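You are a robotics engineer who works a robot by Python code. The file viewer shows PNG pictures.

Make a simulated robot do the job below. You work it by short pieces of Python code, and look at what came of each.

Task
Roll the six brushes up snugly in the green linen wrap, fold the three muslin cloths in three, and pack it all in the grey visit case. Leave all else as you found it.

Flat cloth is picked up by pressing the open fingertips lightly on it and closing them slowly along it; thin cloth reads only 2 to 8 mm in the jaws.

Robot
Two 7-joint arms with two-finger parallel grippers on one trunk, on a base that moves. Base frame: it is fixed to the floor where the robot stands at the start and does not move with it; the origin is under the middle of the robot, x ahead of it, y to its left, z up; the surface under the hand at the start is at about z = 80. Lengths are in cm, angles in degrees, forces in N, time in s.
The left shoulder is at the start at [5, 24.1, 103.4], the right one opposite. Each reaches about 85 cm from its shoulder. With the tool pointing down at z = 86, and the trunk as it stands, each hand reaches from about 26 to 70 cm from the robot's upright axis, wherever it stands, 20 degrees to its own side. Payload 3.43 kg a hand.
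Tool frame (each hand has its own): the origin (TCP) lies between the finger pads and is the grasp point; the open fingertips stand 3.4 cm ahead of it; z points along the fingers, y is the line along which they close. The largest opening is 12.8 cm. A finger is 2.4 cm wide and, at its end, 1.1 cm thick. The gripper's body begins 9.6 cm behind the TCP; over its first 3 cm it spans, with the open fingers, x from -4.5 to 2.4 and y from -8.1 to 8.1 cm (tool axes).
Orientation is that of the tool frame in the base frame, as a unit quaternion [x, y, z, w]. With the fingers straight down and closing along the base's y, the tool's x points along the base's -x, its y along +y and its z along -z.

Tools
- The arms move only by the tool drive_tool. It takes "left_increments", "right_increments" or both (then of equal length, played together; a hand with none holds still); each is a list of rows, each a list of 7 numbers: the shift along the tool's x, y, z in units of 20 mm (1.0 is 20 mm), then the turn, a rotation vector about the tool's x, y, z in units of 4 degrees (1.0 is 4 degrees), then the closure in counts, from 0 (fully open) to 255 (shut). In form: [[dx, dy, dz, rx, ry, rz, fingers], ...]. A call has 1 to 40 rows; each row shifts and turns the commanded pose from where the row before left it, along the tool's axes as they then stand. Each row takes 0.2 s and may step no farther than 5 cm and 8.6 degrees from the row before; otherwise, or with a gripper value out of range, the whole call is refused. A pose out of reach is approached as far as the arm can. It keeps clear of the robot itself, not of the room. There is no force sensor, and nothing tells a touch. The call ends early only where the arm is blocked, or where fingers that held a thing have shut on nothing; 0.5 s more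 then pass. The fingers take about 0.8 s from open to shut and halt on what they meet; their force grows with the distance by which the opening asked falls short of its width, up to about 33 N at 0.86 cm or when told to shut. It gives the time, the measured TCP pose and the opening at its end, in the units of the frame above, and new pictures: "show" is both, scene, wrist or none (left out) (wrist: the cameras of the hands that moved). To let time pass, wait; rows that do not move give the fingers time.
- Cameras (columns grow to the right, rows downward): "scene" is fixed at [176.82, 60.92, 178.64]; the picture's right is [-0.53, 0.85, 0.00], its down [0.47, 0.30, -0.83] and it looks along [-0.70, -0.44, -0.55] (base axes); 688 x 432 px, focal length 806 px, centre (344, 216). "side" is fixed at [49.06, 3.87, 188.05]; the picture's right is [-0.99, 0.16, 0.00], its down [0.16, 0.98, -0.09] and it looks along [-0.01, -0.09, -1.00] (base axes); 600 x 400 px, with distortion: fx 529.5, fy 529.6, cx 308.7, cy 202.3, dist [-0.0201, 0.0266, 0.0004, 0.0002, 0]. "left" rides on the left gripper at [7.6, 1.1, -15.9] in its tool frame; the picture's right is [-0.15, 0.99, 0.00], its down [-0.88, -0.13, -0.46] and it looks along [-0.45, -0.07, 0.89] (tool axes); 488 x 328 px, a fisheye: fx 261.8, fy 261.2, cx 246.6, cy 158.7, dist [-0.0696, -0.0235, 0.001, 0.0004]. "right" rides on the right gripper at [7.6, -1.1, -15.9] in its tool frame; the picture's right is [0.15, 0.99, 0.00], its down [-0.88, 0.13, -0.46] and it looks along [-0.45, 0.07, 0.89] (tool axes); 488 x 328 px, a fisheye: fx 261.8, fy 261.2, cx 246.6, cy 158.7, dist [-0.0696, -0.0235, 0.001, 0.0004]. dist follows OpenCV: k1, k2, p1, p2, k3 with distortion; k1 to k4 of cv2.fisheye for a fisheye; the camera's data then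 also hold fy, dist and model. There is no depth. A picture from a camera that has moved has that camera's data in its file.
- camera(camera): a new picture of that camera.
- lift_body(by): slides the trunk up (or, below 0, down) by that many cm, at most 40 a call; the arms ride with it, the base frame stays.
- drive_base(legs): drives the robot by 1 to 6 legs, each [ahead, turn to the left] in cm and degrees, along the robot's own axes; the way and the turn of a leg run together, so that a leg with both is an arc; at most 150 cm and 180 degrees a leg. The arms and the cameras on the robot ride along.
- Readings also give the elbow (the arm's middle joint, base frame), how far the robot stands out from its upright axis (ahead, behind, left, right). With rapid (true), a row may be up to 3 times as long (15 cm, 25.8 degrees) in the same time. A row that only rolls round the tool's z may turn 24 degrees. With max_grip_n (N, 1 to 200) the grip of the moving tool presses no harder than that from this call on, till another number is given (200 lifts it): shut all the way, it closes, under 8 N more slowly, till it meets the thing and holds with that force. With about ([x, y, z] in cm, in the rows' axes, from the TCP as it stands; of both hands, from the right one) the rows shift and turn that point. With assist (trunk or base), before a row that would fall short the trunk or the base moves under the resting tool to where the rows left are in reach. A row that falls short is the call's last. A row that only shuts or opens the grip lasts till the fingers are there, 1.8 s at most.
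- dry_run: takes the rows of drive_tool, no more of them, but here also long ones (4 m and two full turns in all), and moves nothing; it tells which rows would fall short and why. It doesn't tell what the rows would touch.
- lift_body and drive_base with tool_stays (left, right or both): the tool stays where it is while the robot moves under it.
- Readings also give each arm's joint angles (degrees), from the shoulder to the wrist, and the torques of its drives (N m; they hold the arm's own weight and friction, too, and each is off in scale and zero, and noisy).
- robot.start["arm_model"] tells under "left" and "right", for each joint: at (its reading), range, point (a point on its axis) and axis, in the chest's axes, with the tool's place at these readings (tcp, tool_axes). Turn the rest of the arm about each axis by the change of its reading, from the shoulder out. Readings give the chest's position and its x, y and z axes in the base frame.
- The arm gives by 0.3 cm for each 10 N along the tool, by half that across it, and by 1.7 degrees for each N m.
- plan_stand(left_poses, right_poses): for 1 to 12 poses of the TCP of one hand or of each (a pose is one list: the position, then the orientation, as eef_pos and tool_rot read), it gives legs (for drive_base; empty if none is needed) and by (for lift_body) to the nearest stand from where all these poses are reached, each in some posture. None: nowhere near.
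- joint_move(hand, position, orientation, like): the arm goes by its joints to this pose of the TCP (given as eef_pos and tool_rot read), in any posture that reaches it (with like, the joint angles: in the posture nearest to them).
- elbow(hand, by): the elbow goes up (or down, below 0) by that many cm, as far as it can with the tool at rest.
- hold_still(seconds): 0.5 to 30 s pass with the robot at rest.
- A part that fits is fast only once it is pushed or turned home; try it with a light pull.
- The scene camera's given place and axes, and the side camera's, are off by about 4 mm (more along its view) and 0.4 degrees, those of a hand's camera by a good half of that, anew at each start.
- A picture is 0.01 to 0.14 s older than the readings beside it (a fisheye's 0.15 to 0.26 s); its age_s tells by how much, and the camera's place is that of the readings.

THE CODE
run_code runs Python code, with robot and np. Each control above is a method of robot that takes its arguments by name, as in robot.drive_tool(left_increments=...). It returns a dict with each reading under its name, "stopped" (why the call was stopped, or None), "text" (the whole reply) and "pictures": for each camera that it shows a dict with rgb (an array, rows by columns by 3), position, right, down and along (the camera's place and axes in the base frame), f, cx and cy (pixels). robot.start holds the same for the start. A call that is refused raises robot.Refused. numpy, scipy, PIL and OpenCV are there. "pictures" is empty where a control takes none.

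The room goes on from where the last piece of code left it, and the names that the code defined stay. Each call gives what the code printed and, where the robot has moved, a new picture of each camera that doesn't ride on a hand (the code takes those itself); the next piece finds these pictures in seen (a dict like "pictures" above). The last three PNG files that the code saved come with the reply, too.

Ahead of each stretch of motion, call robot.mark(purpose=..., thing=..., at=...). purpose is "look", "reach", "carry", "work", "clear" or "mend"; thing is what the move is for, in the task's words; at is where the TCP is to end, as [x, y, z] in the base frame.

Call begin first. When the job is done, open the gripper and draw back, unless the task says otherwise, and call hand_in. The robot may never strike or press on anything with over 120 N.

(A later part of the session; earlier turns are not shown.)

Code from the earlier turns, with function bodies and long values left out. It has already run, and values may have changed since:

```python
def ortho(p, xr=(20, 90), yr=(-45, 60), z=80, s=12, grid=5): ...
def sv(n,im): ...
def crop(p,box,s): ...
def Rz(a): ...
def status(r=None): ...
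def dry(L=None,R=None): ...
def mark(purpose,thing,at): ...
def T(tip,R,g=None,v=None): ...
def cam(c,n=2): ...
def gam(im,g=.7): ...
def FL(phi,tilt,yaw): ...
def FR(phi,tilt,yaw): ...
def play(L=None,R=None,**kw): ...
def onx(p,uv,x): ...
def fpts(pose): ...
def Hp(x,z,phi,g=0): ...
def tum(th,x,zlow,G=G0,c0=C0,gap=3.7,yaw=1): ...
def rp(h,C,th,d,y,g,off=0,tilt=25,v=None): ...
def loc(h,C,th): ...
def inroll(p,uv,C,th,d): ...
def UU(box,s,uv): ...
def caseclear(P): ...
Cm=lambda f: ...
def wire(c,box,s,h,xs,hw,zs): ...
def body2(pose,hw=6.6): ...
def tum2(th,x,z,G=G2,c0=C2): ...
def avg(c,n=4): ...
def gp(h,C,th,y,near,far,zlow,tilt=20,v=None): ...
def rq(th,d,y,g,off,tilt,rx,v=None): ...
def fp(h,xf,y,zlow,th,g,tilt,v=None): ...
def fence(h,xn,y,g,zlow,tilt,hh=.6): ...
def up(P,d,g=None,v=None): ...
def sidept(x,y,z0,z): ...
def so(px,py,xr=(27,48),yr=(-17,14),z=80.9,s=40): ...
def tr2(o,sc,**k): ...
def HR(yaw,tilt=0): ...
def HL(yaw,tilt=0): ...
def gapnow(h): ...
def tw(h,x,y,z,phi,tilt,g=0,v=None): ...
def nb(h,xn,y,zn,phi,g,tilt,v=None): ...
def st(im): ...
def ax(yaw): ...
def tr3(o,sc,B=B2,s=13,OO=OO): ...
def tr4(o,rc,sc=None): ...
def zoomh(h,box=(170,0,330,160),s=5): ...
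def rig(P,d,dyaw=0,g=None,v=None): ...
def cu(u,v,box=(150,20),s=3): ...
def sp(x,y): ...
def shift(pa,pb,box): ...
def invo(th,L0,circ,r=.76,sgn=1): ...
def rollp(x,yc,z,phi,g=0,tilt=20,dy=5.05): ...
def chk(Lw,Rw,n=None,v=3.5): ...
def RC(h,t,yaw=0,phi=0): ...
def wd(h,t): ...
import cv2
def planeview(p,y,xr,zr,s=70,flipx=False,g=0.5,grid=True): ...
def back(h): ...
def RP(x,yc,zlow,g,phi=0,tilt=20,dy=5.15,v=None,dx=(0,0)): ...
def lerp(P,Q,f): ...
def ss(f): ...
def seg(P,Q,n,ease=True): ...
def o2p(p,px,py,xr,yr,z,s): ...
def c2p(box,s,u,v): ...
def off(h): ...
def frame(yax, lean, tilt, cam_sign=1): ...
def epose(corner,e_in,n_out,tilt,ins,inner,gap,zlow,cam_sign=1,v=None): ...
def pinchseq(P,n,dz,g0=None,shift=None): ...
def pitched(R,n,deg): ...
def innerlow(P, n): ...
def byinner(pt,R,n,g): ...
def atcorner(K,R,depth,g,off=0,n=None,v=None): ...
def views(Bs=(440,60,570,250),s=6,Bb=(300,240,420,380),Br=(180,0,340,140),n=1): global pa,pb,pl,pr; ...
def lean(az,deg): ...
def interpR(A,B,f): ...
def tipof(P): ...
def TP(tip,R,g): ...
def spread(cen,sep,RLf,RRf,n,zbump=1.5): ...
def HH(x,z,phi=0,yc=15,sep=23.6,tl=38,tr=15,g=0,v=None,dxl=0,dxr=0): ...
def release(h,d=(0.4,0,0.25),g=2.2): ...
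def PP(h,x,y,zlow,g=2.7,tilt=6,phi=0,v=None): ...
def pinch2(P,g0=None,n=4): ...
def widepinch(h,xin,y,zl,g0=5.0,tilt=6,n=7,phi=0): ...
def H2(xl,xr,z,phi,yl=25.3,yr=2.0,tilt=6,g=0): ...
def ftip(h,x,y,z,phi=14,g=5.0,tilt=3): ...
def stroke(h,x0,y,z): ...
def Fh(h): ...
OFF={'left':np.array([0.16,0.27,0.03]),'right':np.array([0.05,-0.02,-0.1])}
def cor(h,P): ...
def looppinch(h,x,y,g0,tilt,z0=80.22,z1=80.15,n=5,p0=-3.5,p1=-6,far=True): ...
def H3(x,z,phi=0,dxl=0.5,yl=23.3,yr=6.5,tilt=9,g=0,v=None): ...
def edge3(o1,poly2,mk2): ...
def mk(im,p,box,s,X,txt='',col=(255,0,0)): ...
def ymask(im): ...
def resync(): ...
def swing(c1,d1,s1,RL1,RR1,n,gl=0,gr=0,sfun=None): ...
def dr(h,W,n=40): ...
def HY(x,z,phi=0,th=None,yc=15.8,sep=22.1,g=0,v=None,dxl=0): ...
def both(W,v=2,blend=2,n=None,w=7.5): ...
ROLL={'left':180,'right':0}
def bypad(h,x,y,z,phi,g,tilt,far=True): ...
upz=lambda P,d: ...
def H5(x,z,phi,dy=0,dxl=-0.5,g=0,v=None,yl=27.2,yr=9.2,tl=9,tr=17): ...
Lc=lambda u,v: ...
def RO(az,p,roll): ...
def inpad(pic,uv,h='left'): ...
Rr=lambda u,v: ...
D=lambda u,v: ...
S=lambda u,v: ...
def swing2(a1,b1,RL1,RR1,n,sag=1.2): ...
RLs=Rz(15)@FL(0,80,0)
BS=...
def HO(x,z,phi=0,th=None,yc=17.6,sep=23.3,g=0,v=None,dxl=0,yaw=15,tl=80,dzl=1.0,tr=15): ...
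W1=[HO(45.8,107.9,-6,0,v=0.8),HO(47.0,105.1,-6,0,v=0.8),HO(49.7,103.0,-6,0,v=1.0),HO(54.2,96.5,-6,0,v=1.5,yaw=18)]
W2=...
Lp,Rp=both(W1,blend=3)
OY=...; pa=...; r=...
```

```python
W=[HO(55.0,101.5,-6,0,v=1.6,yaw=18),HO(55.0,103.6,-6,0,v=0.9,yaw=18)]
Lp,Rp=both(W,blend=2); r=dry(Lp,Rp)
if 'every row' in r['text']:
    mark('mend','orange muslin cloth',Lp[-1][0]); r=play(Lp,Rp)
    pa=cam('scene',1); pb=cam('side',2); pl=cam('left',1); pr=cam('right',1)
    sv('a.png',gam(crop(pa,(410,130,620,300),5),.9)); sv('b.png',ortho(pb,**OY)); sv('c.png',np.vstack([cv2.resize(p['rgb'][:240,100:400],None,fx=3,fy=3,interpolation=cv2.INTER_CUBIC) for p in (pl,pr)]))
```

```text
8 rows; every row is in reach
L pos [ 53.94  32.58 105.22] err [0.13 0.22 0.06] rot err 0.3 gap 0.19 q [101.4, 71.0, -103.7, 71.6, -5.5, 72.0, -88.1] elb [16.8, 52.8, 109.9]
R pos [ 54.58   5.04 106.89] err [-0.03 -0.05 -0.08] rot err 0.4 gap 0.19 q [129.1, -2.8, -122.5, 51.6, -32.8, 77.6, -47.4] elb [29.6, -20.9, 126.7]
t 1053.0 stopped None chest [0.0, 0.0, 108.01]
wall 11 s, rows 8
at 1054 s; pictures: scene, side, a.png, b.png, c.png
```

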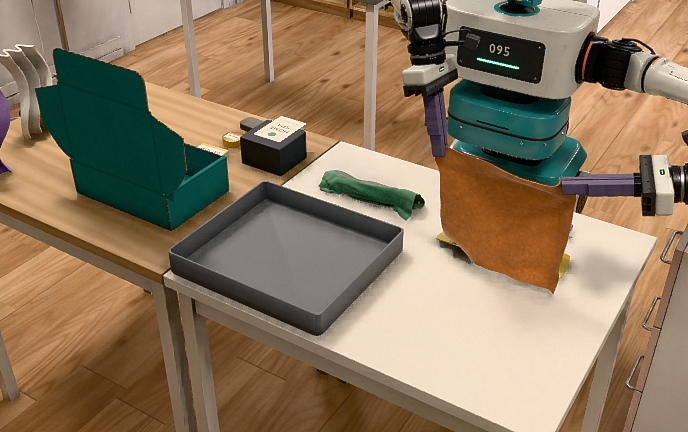

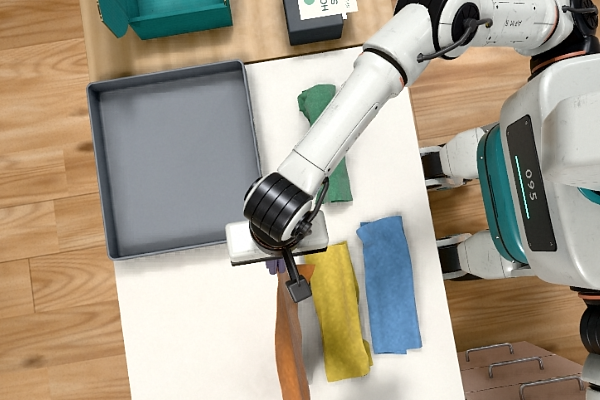

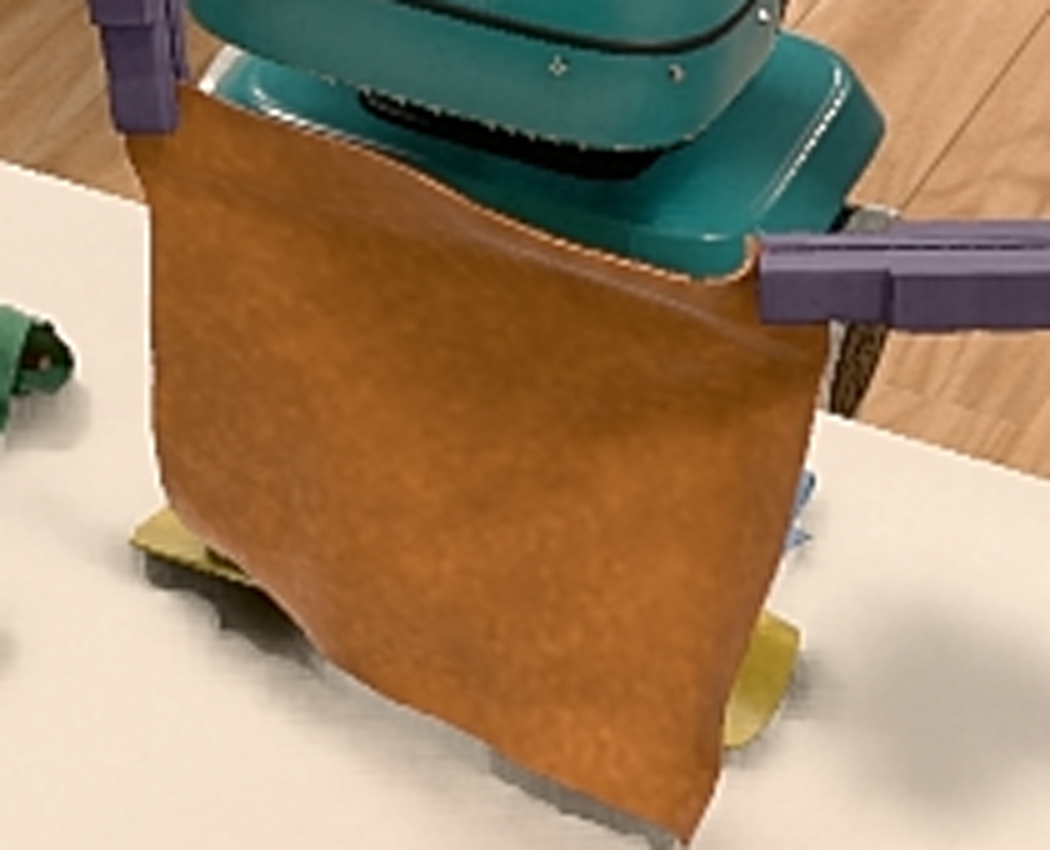

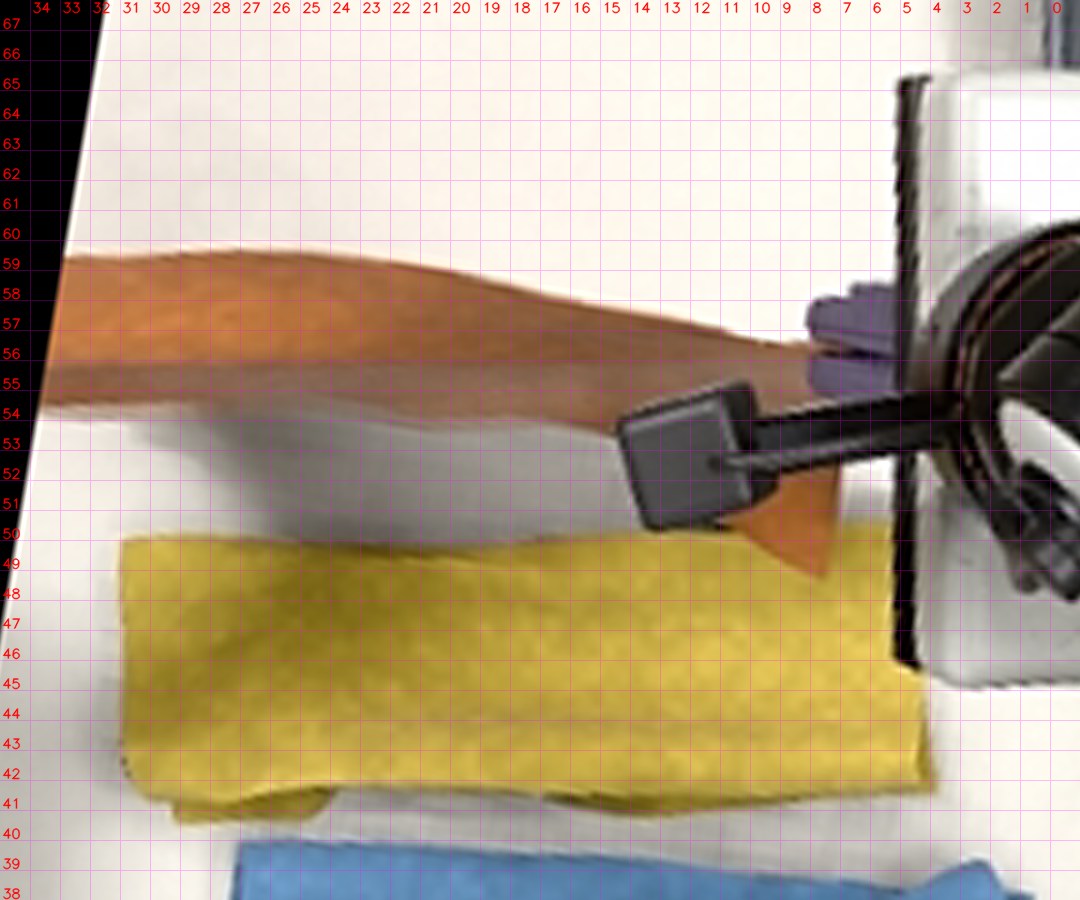

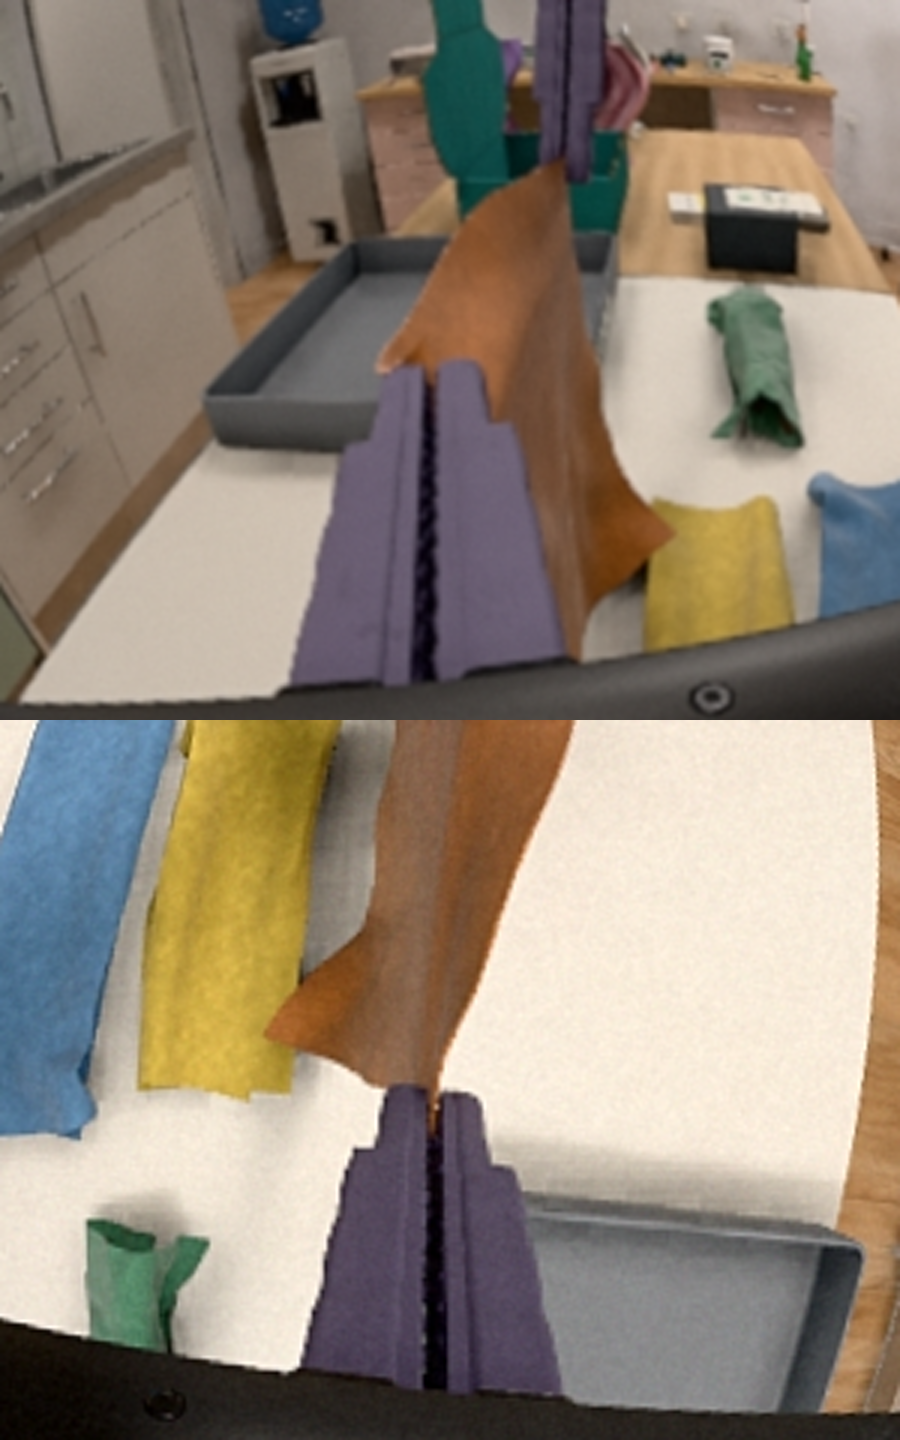

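```python
k=dict(dzl=0.35,yaw=16)
W=[HO(53.5,106.4,-6,0,v=1.2,**k),HO(47.2,106.6,-6,0,v=1.1,**k),HO(47.0,105.4,-6,0,v=0.5,**k),HO(48.3,104.2,-6,0,v=0.8,**k),HO(52.6,103.3,-6,0,v=1.0,**k)]
Lp,Rp=both(W,blend=2); r=dry(Lp,Rp)
if 'every row' in r['text']:
    mark('mend','orange muslin cloth',Lp[-1][0]); r=play(Lp,Rp)
    pa=cam('scene',1); pb=cam('side',2); pl=cam('left',1); pr=cam('right',1)
    sv('a.png',gam(crop(pa,(410,130,620,310),5),.9)); sv('b.png',ortho(pb,**OY)); sv('c.png',np.vstack([cv2.resize(p['rgb'][:240,100:400],None,fx=3,fy=3,interpolation=cv2.INTER_CUBIC) for p in (pl,pr)]))
```

```text
20 rows; every row is in reach
L pos [ 51.62  32.69 104.25] err [0.1  0.29 0.04] rot err 0.1 gap 0.19 q [102.9, 74.0, -106.4, 75.3, -5.3, 73.1, -89.9] elb [15.3, 53.4, 109.8]
R pos [ 52.18   5.09 106.49] err [-0.03 -0.   -0.18] rot err 0.4 gap 0.19 q [132.9, -0.2, -123.2, 61.2, -31.7, 73.3, -44.2] elb [28.5, -22.4, 128.3]
t 1059.1 stopped None chest [0.0, 0.0, 108.01]
wall 22 s, rows 20
at 1060 s; pictures: scene, side, a.png, b.png, c.png
```

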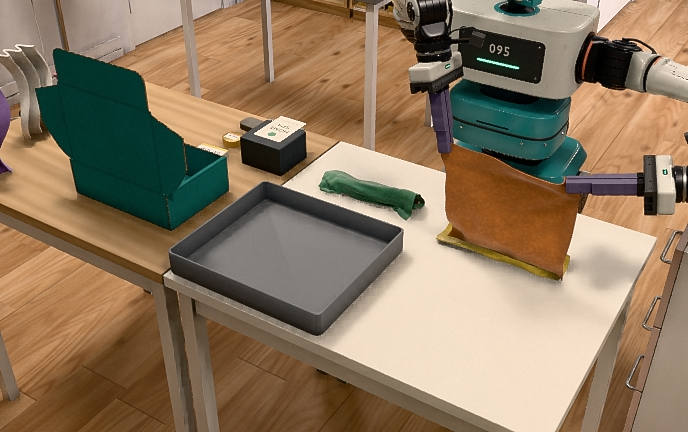

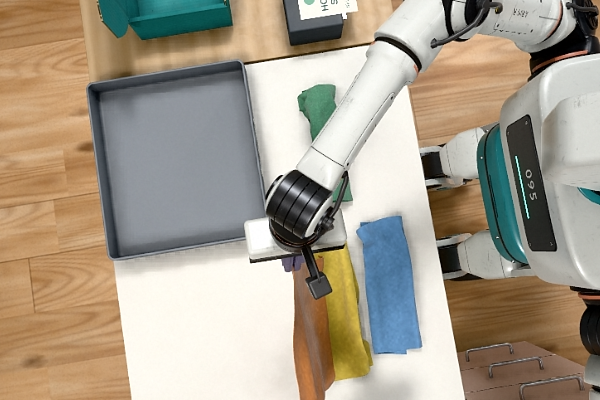

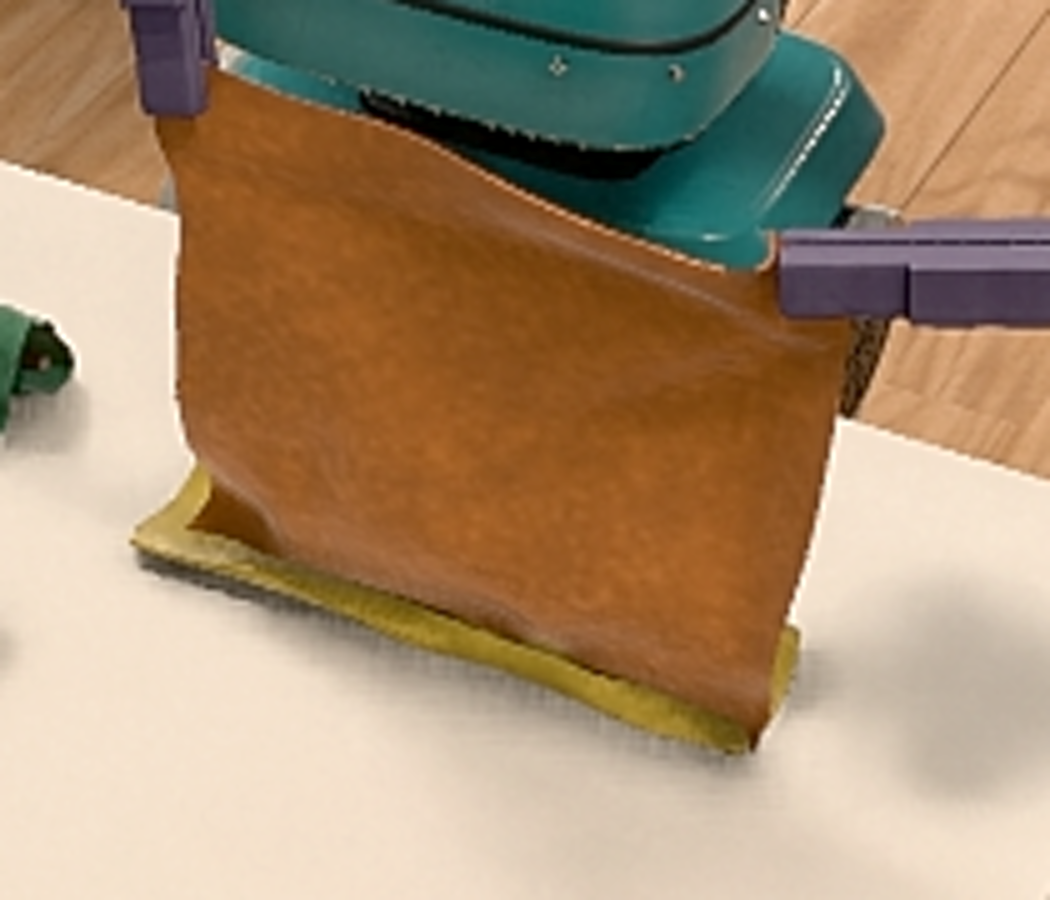

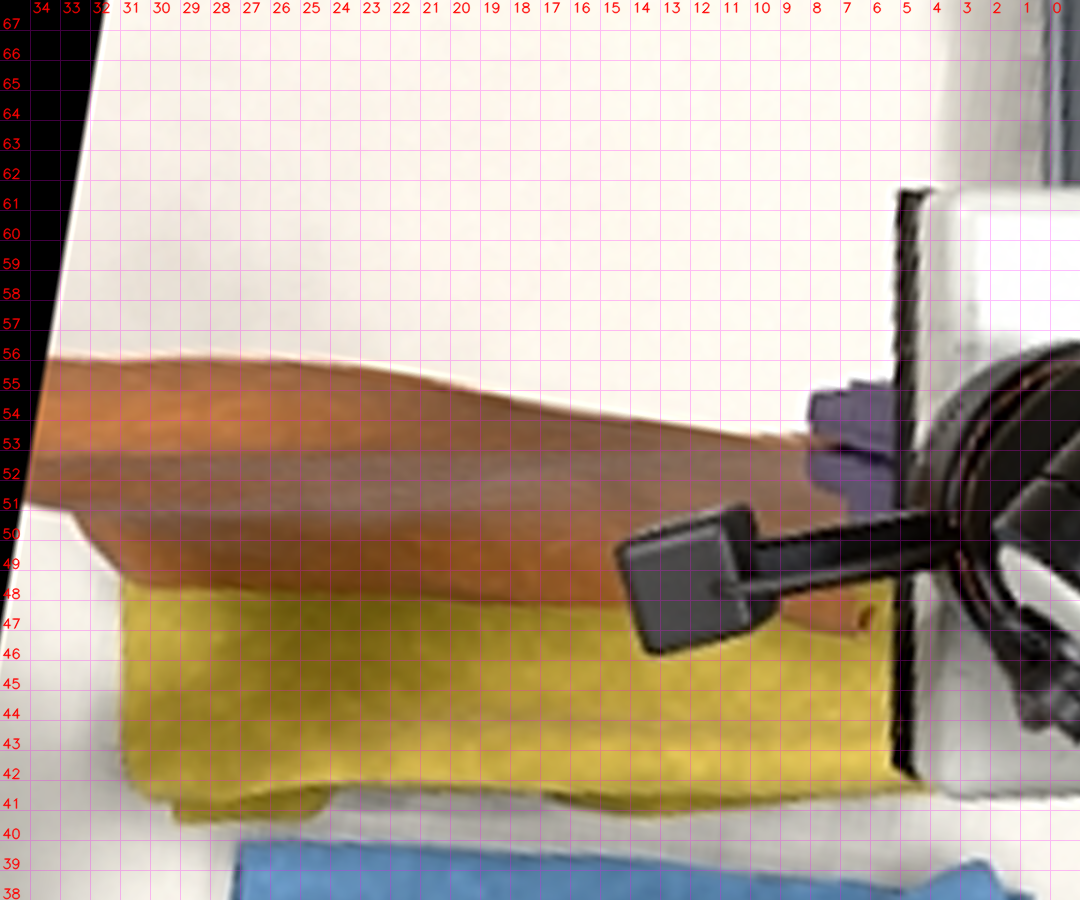

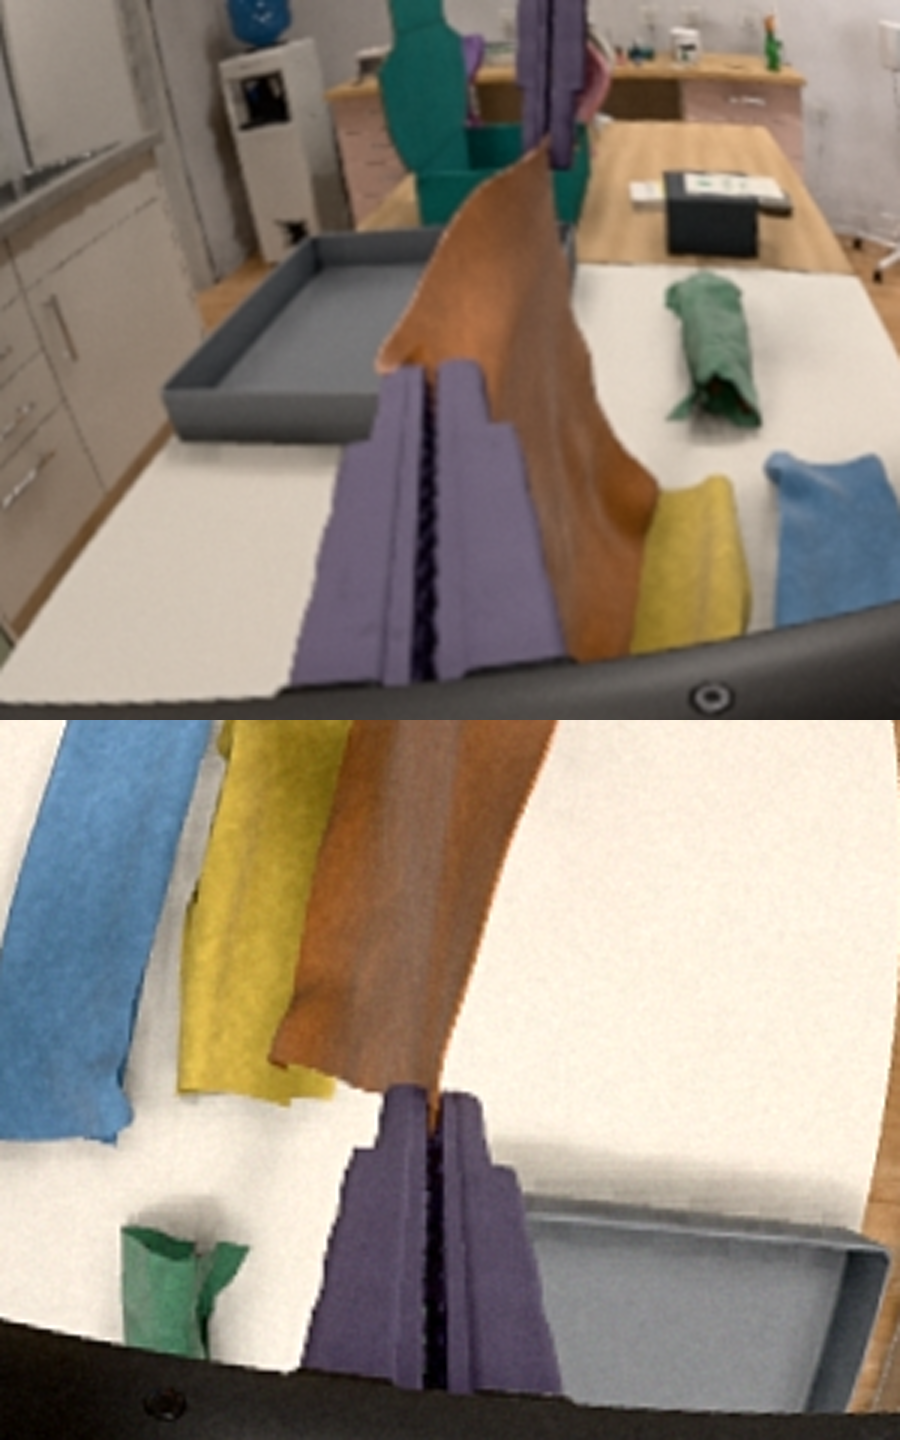

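```python
k=dict(dzl=0.4)
W=[HO(55.6,101.7,-8,0,v=1.0,yaw=18,dxl=-0.4,**k),HO(57.8,96.5,-8,0,v=1.3,yaw=21,dxl=0,**k)]
Lp,Rp=both(W,blend=2); r=dry(Lp,Rp)
if 'every row' in r['text']:
    mark('work','orange muslin cloth',Lp[-1][0]); r=play(Lp,Rp)
    pa=cam('scene',1); pb=cam('side',2); pl=cam('left',1); pr=cam('right',1)
    sv('a.png',gam(crop(pa,(410,150,620,320),5),.9)); sv('b.png',ortho(pb,**OY)); sv('c.png',np.vstack([cv2.resize(p['rgb'][:240,100:400],None,fx=3,fy=3,interpolation=cv2.INTER_CUBIC) for p in (pl,pr)]))
```

```text
10 rows; every row is in reach
L pos [56.58 32.53 97.42] err [ 0.14  0.22 -0.04] rot err 0.7 gap 0.19 q [91.2, 66.5, -105.1, 66.1, 0.2, 69.2, -99.5] elb [19.2, 51.8, 107.8]
R pos [57.24  5.09 99.69] err [-0.05 -0.   -0.16] rot err 0.5 gap 0.19 q [122.7, -3.0, -125.4, 54.1, -36.3, 68.5, -48.2] elb [31.6, -20.9, 123.7]
t 1061.8 stopped None chest [0.01, 0.0, 108.01]
wall 12 s, rows 10
at 1062 s; pictures: scene, side, a.png, b.png, c.png
```

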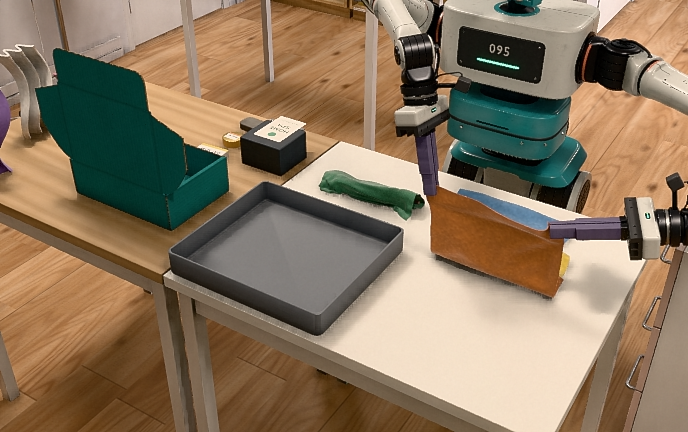

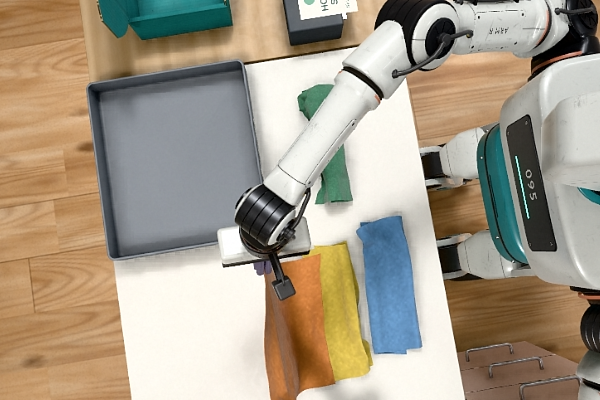

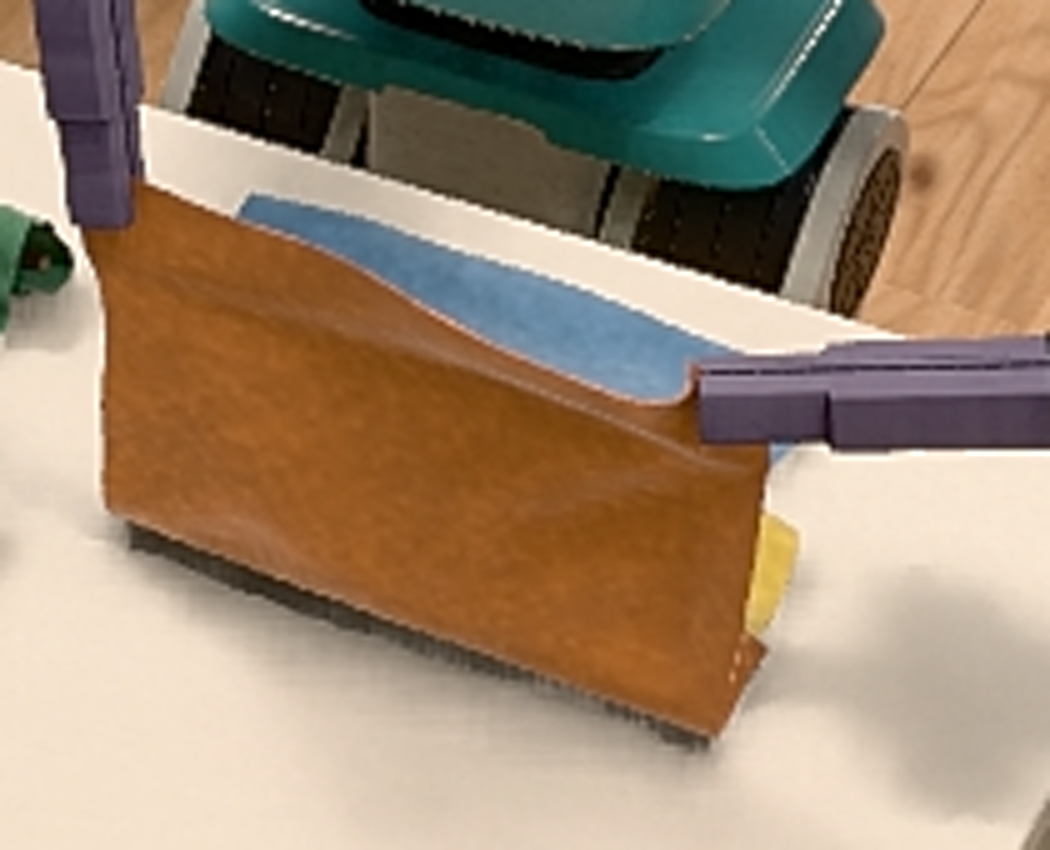

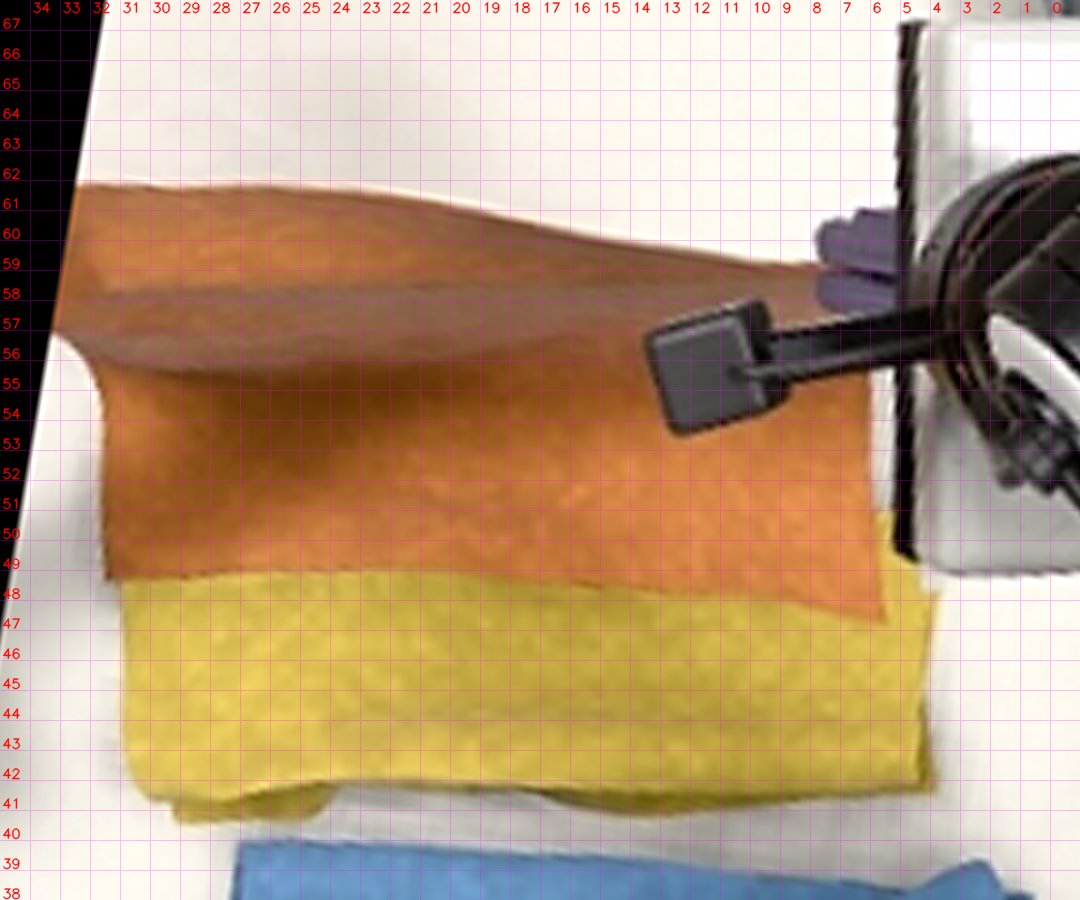

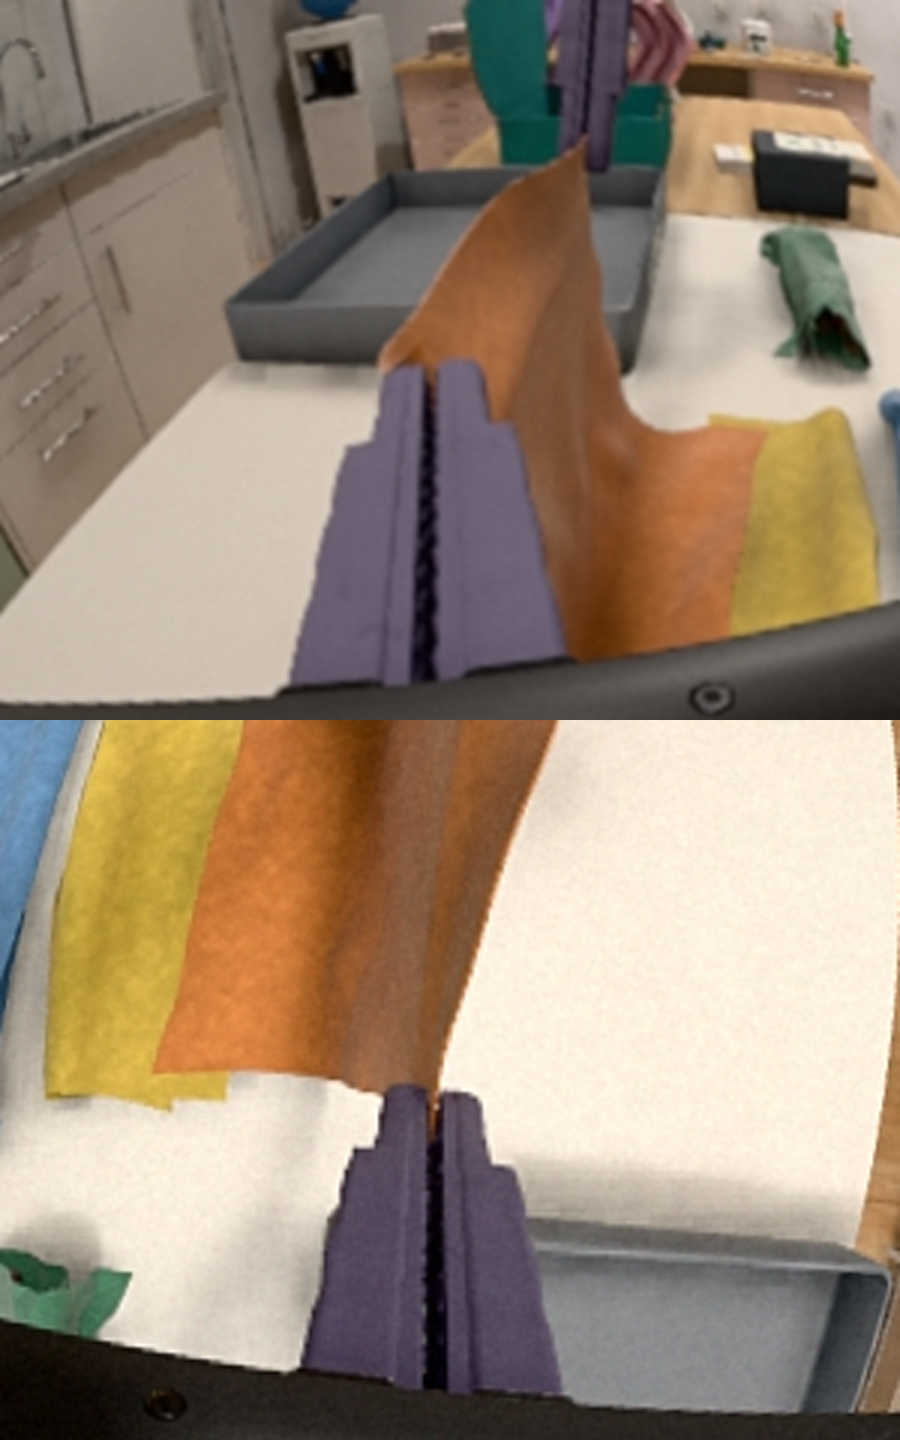

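```python
W2=[HO(62.6,90,-12,0,yaw=27,v=1.6,dxl=0.9,dzl=0.5),HO(62.9,87,-18,yaw=27,tl=78,dzl=0.5,v=1.3,dxl=0.9),HO(62.1,84.2,-32,th=20,yaw=24,tl=76,dzl=0.5,v=1,dxl=0.9),HO(59.6,82.6,-45,th=26,yaw=20,tl=73,dzl=0.4,dxl=0.8,v=1)]
Lp,Rp=both(W2,blend=2); r=dry(Lp,Rp)
print([round(float(body2(P,7.0)[:,2].min()),1) for P in Lp[-8:]], fpts(Lp[-1])[:,2].min(), caseclear(Rp))
if 'every row' in r['text']:
    mark('work','orange muslin cloth',Lp[-1][0]); r=play(Lp,Rp)
    OY=dict(xr=(40,70),yr=(-1,35),z=80.8,s=30,grid=1)
    pa=cam('scene',1); pb=cam('side',2); pl=cam('left',1)
    sv('a.png',gam(crop(pa,(390,190,610,340),5),.9)); sv('b.png',ortho(pb,**OY)); sv('c.png',cv2.resize(pl['rgb'][:240,100:400],None,fx=3.5,fy=3.5,interpolation=cv2.INTER_CUBIC))
```

```text
17 rows; every row is in reach
[85.0, 84.1, 83.3, 82.7, 82.3, 81.9, 81.7, 81.6] 81.47743672086487 7.25
L pos [59.15 32.45 83.94] err [ 0.02  0.21 -0.02] rot err 0.4 gap 0.19 q [75.7, 53.2, -103.4, 46.3, 0.0, 72.8, -135.9] elb [24.4, 47.8, 102.6]
R pos [57.2   5.14 84.93] err [-0.03  0.05 -0.09] rot err 0.2 gap 0.19 q [119.6, -3.4, -138.1, 97.1, -130.5, 35.2, 37.6] elb [32.6, -20.9, 121.9]
t 1066.0 stopped None chest [0.01, -0.01, 107.98]
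wall 24 s, rows 17
at 1066 s; pictures: scene, side, a.png, b.png, c.png
```

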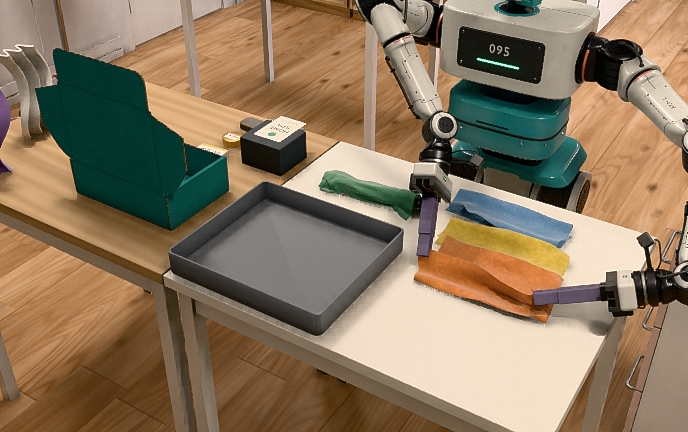

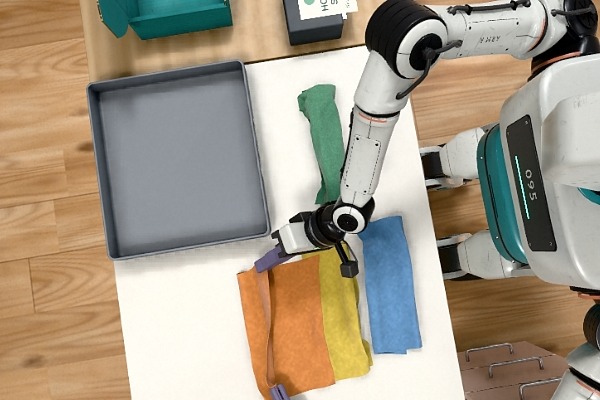

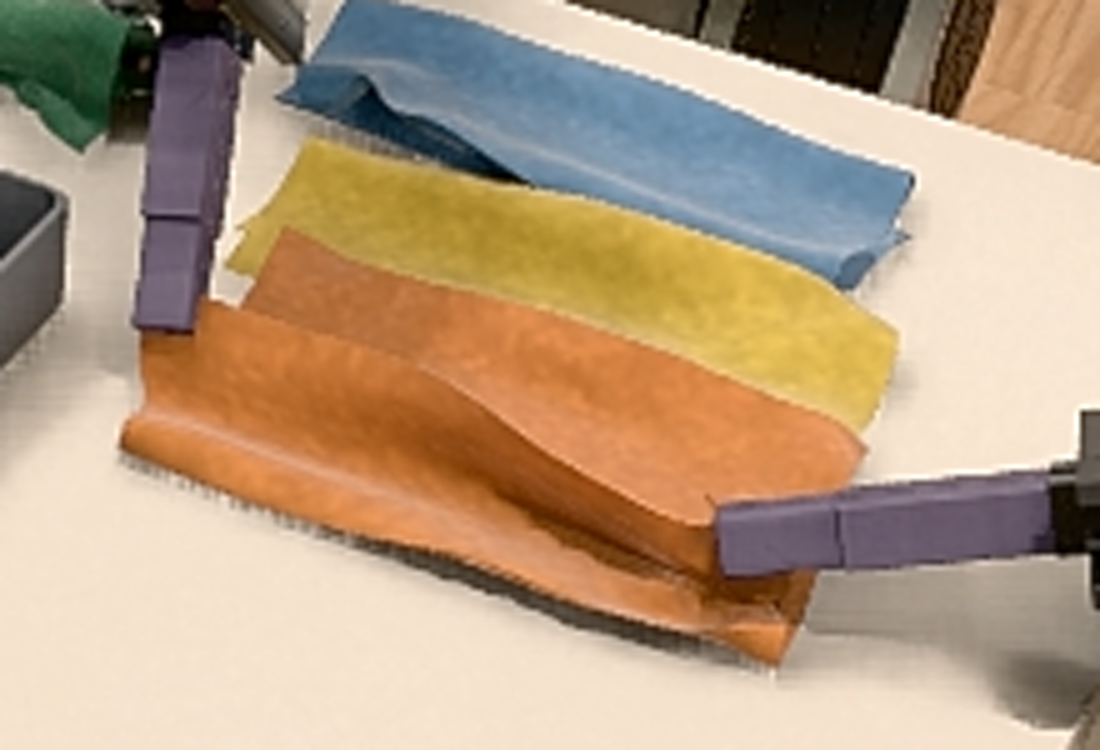

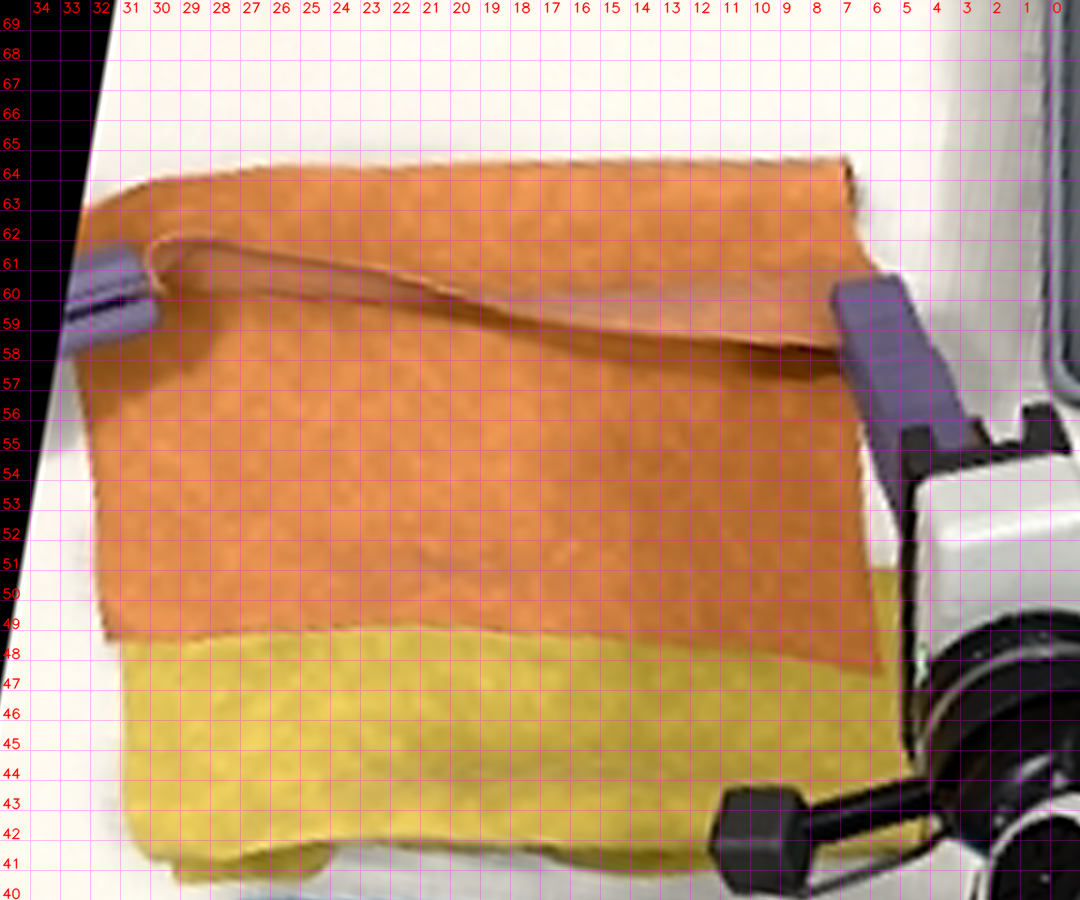

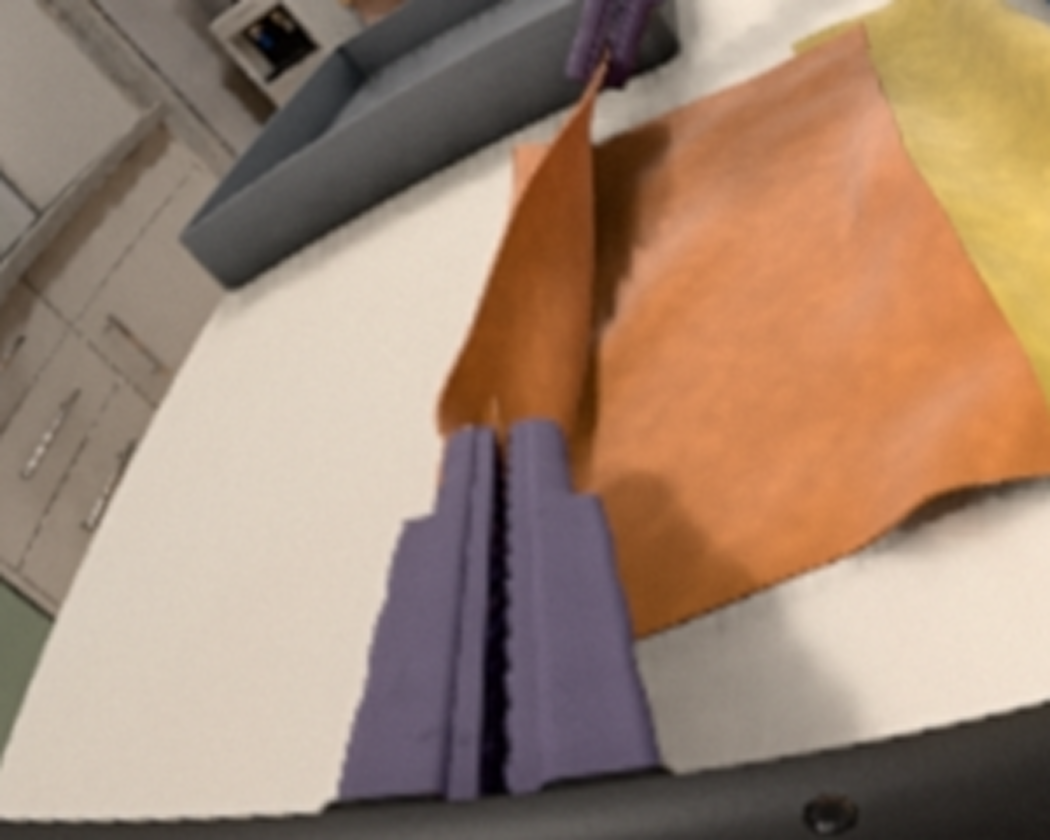

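```python
import inspect
status()
ps=cam('side',3); sc=cam('scene',3); pl=cam('left',2); pr=cam('right',2)
sv('a.png',ortho(ps,xr=(25,92),yr=(-40,45),z=80.8,s=14,grid=5))
sv('b.png',cv2.resize(sc['rgb'],None,fx=2,fy=2,interpolation=cv2.INTER_CUBIC))
sv('c.png',np.hstack([cv2.resize(pl['rgb'],None,fx=1.6,fy=1.6),cv2.resize(pr['rgb'],None,fx=1.6,fy=1.6)]))
print(OFF,ROLL)
```

```text
L pos [59.15 32.45 83.94] err [ 0.02  0.21 -0.02] rot err 0.4 gap 0.19 q [75.7, 53.2, -103.4, 46.3, 0.0, 72.8, -135.9] elb [24.4, 47.8, 102.6]
R pos [57.2   5.14 84.93] err [-0.03  0.05 -0.09] rot err 0.2 gap 0.19 q [119.6, -3.4, -138.1, 97.1, -130.5, 35.2, 37.6] elb [32.6, -20.9, 121.9]
t 1066.0 stopped None chest [0.01, -0.01, 107.98]
{'left': array([0.16, 0.27, 0.03]), 'right': array([ 0.05, -0.02, -0.1 ])} {'left': 180, 'right': 0}
at 1066 s; pictures: a.png, b.png, c.png
```

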